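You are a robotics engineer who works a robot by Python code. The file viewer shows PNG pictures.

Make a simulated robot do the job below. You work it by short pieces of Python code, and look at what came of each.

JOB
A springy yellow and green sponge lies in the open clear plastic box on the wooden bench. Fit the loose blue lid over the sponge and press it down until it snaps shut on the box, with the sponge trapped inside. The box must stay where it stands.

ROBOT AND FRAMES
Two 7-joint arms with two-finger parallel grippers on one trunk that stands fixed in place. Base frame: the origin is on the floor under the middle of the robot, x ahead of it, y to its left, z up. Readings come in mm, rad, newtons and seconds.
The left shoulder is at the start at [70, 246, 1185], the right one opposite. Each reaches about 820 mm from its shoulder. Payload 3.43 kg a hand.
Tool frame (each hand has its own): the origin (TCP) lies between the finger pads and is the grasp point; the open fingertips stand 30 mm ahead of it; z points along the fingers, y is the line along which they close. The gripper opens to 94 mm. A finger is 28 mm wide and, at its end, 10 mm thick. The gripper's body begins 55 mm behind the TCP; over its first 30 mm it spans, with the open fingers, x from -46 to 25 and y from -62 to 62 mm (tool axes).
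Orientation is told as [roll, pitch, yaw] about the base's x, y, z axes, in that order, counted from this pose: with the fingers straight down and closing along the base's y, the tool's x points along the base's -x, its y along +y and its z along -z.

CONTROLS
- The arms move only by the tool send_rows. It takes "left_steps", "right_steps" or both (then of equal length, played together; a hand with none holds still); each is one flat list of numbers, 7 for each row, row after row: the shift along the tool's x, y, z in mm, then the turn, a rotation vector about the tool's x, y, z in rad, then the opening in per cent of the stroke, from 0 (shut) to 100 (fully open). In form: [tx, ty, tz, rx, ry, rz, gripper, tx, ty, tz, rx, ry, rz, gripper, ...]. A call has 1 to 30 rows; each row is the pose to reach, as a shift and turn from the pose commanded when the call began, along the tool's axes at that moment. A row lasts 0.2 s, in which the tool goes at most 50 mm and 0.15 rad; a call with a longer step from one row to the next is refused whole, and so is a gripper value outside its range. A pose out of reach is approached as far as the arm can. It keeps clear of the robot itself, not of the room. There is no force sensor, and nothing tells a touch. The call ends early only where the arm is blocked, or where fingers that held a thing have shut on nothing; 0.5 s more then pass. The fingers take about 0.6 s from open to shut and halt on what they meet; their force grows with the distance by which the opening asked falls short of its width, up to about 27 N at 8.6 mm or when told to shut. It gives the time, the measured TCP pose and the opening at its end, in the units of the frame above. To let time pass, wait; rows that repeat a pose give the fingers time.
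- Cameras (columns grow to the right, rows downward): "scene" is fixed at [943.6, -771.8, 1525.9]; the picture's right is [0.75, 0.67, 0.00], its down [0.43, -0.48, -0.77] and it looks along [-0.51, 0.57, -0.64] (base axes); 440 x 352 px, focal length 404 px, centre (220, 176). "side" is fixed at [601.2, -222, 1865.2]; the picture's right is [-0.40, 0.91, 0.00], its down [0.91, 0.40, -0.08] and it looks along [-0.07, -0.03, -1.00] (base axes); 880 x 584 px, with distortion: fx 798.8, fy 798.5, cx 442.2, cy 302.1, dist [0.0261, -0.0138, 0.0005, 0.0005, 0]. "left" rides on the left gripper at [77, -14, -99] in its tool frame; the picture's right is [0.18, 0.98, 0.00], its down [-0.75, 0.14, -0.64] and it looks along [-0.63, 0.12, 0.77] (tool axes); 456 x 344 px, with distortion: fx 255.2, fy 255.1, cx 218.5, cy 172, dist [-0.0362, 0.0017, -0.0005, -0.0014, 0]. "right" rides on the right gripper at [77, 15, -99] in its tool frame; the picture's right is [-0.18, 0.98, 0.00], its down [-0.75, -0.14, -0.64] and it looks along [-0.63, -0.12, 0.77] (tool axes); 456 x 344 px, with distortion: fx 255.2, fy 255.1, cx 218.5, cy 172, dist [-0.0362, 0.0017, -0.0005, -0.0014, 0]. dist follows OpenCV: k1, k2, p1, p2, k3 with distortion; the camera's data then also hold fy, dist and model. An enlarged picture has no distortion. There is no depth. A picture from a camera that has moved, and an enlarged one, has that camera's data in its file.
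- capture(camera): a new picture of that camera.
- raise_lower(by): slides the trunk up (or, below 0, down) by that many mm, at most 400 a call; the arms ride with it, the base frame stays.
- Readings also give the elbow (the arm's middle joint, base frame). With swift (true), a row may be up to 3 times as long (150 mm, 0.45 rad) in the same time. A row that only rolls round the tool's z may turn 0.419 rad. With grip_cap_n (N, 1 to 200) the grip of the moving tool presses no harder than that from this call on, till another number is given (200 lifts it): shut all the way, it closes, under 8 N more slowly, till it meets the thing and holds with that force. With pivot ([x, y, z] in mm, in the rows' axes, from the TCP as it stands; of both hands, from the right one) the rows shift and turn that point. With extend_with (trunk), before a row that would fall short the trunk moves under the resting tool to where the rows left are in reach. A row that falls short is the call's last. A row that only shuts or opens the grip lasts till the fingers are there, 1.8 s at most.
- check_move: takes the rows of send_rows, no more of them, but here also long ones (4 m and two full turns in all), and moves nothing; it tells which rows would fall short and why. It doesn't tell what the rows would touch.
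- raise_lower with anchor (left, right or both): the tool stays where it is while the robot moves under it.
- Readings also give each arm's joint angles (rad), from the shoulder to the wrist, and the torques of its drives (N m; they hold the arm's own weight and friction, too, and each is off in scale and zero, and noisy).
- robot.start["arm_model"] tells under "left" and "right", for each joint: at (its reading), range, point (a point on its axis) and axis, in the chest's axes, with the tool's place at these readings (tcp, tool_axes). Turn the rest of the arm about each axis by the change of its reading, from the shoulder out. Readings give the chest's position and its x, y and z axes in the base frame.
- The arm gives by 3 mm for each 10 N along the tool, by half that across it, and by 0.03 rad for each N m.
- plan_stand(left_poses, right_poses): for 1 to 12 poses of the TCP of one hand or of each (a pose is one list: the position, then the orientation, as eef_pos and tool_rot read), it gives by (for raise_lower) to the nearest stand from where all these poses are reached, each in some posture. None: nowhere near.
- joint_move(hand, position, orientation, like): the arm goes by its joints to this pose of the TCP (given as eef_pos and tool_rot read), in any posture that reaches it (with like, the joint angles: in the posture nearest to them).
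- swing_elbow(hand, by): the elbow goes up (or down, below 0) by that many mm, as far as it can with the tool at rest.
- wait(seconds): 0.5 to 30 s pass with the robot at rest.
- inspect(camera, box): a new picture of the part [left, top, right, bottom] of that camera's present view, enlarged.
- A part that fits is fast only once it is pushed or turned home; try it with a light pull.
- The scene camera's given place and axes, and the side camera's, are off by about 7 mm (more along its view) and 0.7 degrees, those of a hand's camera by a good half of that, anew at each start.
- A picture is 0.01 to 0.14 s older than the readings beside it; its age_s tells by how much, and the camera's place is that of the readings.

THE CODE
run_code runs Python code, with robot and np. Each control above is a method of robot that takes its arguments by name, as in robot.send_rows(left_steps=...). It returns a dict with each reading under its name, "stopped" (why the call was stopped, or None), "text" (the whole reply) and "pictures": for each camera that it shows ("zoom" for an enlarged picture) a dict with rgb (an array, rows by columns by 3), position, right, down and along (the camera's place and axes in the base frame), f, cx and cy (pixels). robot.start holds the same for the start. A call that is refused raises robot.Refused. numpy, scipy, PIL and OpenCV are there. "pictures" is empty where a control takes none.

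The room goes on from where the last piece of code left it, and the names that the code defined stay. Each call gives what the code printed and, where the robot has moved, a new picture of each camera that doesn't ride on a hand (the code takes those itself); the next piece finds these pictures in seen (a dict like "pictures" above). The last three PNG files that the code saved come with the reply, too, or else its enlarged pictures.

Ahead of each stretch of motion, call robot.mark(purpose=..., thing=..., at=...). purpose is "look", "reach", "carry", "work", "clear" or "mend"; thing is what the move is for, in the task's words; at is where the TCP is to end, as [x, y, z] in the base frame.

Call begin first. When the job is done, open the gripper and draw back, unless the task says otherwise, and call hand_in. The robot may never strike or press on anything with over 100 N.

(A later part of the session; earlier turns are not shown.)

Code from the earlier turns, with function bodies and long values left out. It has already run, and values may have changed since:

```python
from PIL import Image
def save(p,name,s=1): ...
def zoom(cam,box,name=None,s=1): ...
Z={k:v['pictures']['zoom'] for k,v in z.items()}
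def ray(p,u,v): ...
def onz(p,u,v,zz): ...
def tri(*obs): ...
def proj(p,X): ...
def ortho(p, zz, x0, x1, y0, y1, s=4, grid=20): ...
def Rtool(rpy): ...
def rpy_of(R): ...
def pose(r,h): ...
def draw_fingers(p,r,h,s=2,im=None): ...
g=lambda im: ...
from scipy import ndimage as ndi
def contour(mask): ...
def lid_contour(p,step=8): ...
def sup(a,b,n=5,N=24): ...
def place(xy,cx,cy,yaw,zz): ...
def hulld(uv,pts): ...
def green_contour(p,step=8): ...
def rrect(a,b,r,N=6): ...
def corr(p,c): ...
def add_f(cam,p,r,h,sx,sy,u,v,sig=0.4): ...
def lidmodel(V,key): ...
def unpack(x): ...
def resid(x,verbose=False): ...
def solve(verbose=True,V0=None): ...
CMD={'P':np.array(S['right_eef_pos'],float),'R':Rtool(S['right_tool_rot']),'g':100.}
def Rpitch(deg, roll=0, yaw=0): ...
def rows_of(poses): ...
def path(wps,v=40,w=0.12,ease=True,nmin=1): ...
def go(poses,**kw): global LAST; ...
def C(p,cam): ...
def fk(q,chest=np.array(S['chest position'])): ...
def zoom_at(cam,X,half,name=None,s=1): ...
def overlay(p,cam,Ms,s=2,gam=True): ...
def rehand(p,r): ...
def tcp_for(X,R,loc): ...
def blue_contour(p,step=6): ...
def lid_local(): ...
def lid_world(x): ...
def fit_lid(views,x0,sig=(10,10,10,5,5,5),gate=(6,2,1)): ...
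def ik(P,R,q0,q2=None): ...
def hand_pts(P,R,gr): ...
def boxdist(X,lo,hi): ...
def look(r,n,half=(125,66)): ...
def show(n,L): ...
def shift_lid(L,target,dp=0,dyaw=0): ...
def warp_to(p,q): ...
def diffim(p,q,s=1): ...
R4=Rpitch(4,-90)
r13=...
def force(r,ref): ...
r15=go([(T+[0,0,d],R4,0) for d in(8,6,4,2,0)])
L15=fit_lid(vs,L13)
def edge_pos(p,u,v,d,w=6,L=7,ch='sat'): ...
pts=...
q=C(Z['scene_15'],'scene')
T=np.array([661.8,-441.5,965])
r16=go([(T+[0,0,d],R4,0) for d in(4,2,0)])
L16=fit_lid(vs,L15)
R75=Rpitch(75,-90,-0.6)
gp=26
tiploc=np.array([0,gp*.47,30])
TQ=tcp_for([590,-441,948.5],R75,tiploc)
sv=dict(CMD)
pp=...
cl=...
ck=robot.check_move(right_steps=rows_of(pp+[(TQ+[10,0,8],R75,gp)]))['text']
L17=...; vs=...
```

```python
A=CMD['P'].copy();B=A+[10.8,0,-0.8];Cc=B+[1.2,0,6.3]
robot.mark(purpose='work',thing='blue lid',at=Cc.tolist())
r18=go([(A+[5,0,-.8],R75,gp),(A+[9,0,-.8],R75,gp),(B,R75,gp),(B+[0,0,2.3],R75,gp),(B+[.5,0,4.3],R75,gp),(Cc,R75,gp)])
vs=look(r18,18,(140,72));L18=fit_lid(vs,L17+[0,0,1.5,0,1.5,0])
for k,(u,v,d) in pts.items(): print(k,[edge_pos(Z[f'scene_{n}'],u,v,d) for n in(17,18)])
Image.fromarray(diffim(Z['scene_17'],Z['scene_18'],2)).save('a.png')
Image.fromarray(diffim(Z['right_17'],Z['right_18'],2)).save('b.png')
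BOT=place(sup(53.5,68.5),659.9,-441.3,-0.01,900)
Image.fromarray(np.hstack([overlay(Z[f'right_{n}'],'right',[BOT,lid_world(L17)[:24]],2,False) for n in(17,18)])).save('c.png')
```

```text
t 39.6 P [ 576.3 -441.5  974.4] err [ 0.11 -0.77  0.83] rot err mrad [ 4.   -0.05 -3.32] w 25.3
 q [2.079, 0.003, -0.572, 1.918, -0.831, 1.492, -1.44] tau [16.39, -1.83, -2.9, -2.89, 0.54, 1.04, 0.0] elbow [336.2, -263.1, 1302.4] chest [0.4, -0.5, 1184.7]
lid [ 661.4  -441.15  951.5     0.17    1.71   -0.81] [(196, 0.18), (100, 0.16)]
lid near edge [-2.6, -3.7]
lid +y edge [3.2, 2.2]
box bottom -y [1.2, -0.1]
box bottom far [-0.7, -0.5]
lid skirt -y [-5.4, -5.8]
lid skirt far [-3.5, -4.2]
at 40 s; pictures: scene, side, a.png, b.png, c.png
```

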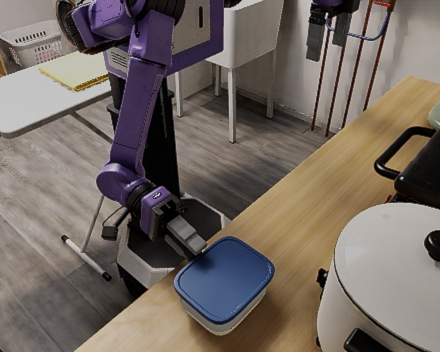

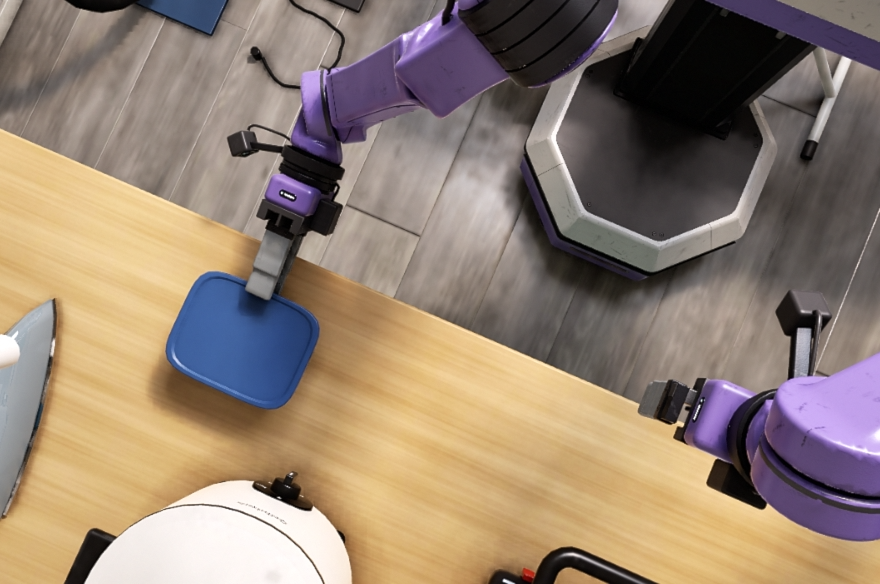

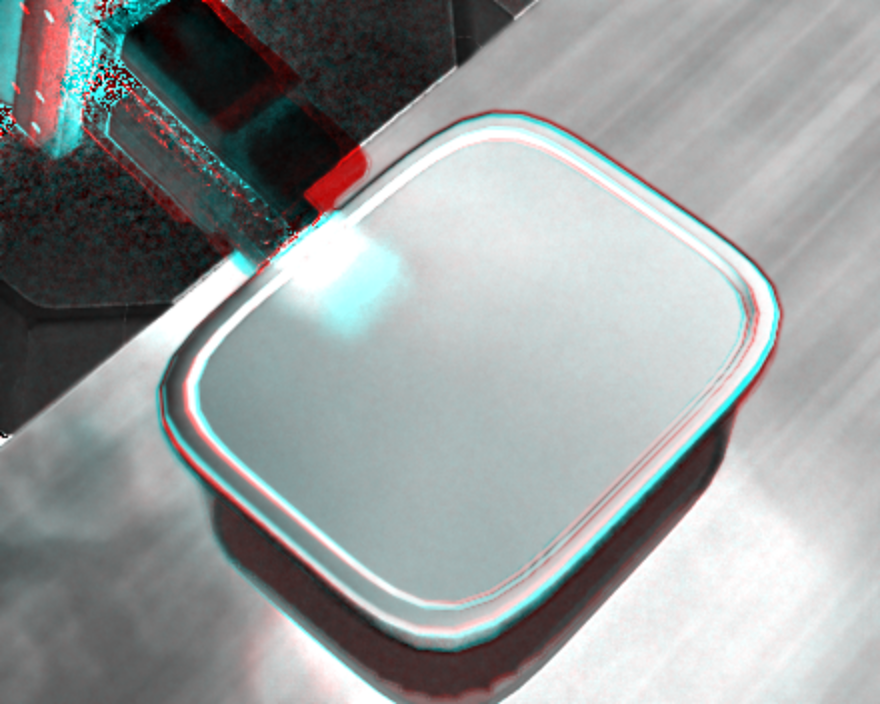

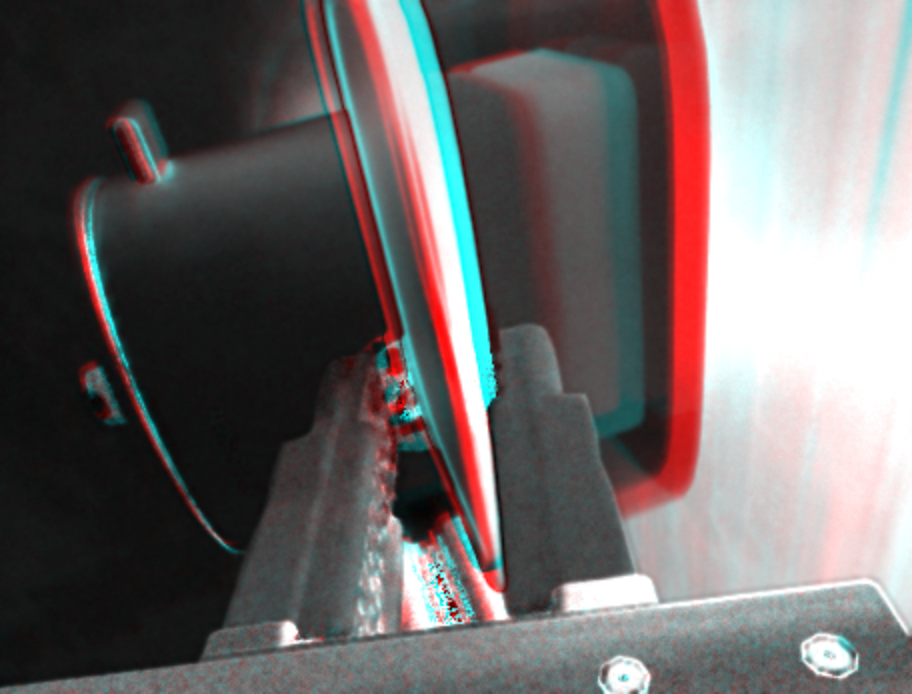

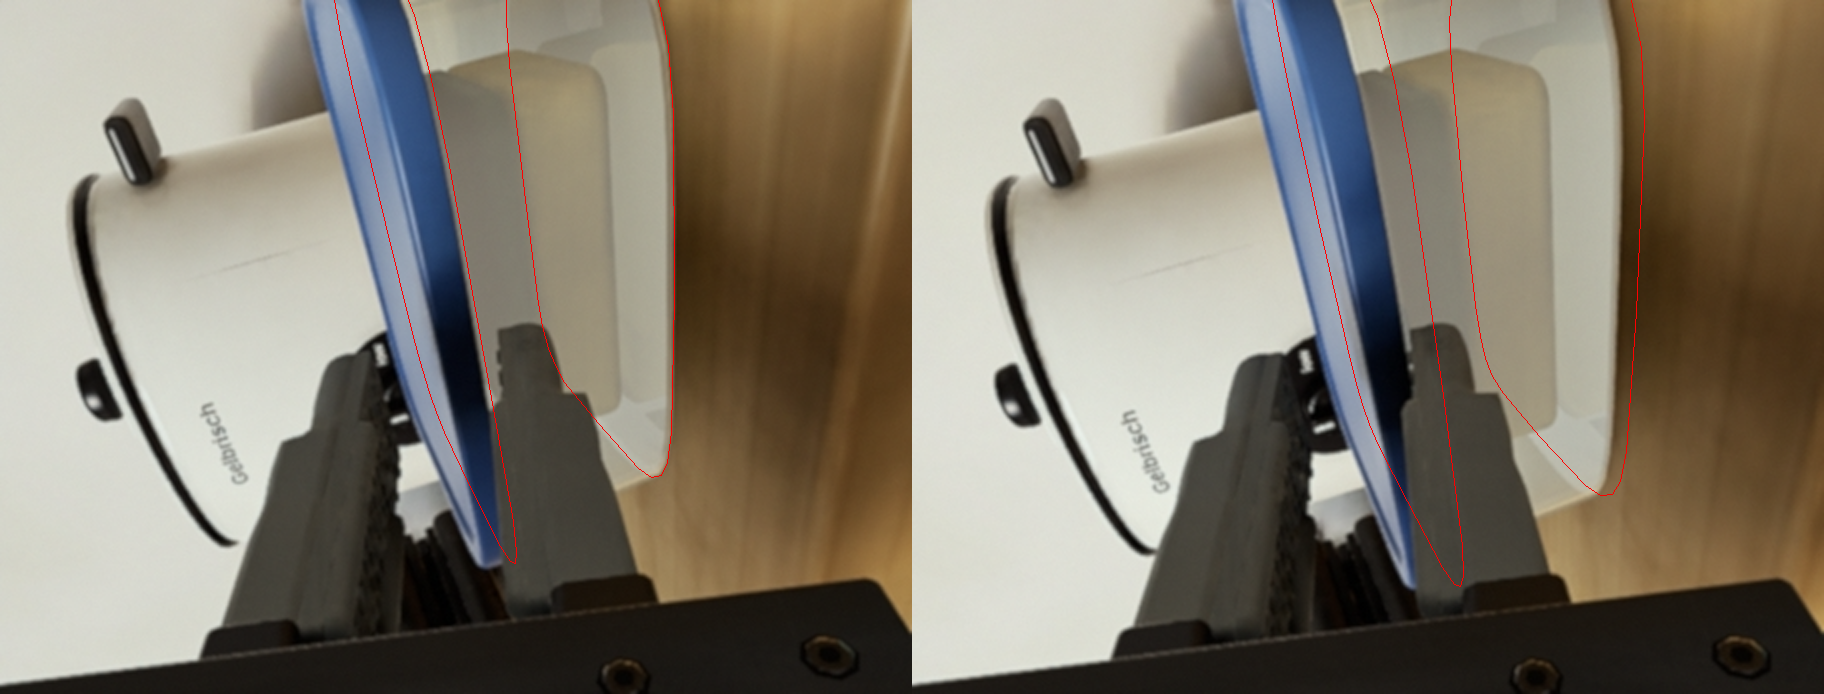

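```python
E=np.array([485,-441,1040.])
pp=[(B+[.6,0,4.3],R75,gp),(B+[0,0,2.3],R75,gp),(B,R75,gp),(B+[-6,0,-.3],R75,gp),(B+[-20,0,0],R75,gp),(B+[-42,0,12],R75,40),(B+[-64,0,34],R75,65),(B+[-82,0,58],R75,90),(E,R75,100)]
print(robot.check_move(right_steps=rows_of(pp))['text'])
robot.mark(purpose='clear',thing='blue lid',at=E.tolist())
r19=go(pp)
vs=look(r19,19,(140,72));L19=fit_lid(vs,L17)
save(zoom_at('scene',[660,-442,930],70),'a.png',2);save(Z['side_19'],'b.png');save(robot.capture(camera='right')['pictures']['right'],'c.png',2)
```

```text
every row is in reach
t 41.9 P [ 485.8 -441.3 1041.1] err [ 0.8 -0.3  1.1] rot err mrad [ 2.04  2.97 -4.32] w 94.1
 q [2.295, -0.096, -0.733, 2.29, -1.065, 1.716, -1.487] tau [12.24, -1.78, -2.66, -2.31, 0.51, 1.14, -0.06] elbow [301.4, -238.9, 1362.8] chest [0.5, -0.6, 1184.6]
lid [ 660.23 -441.16  950.1     0.2     0.13   -0.83] [(210, 0.17), (111, 0.17)]
at 42 s; pictures: scene, side, a.png, b.png, c.png
```

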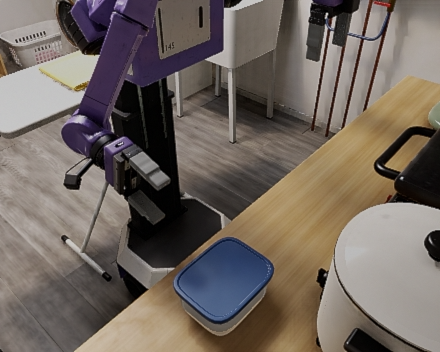

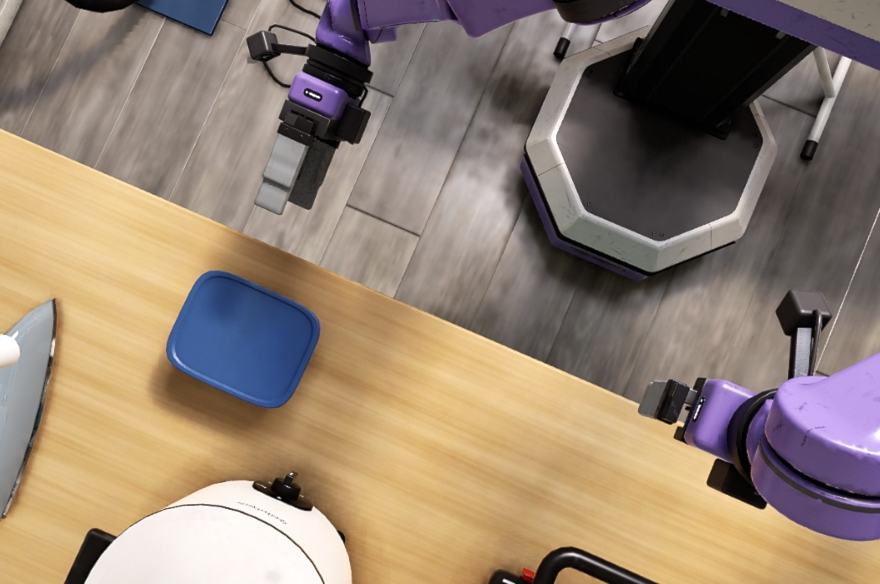

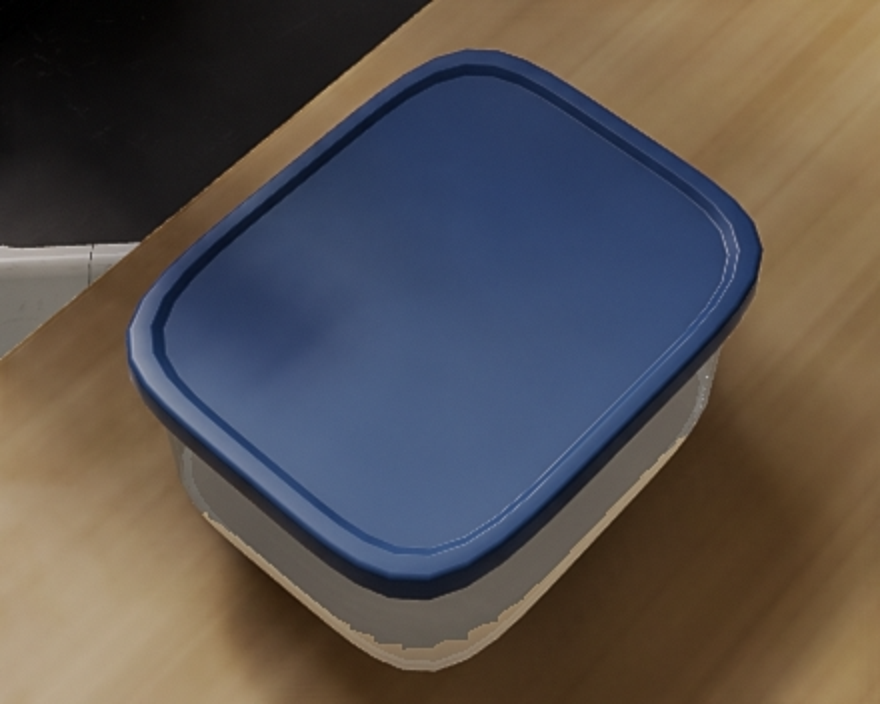

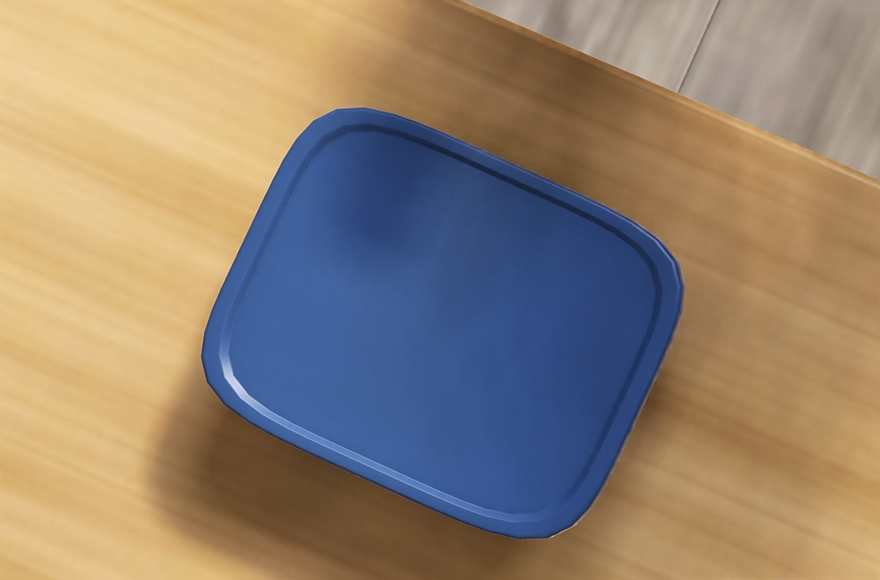

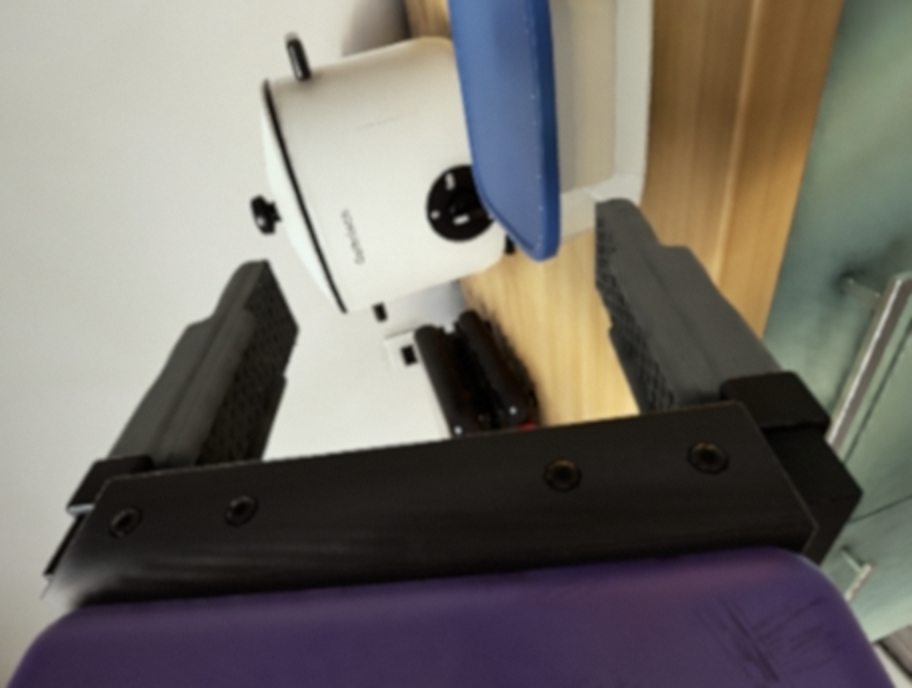

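Request:
hand_in()

```text
Handed in.
```

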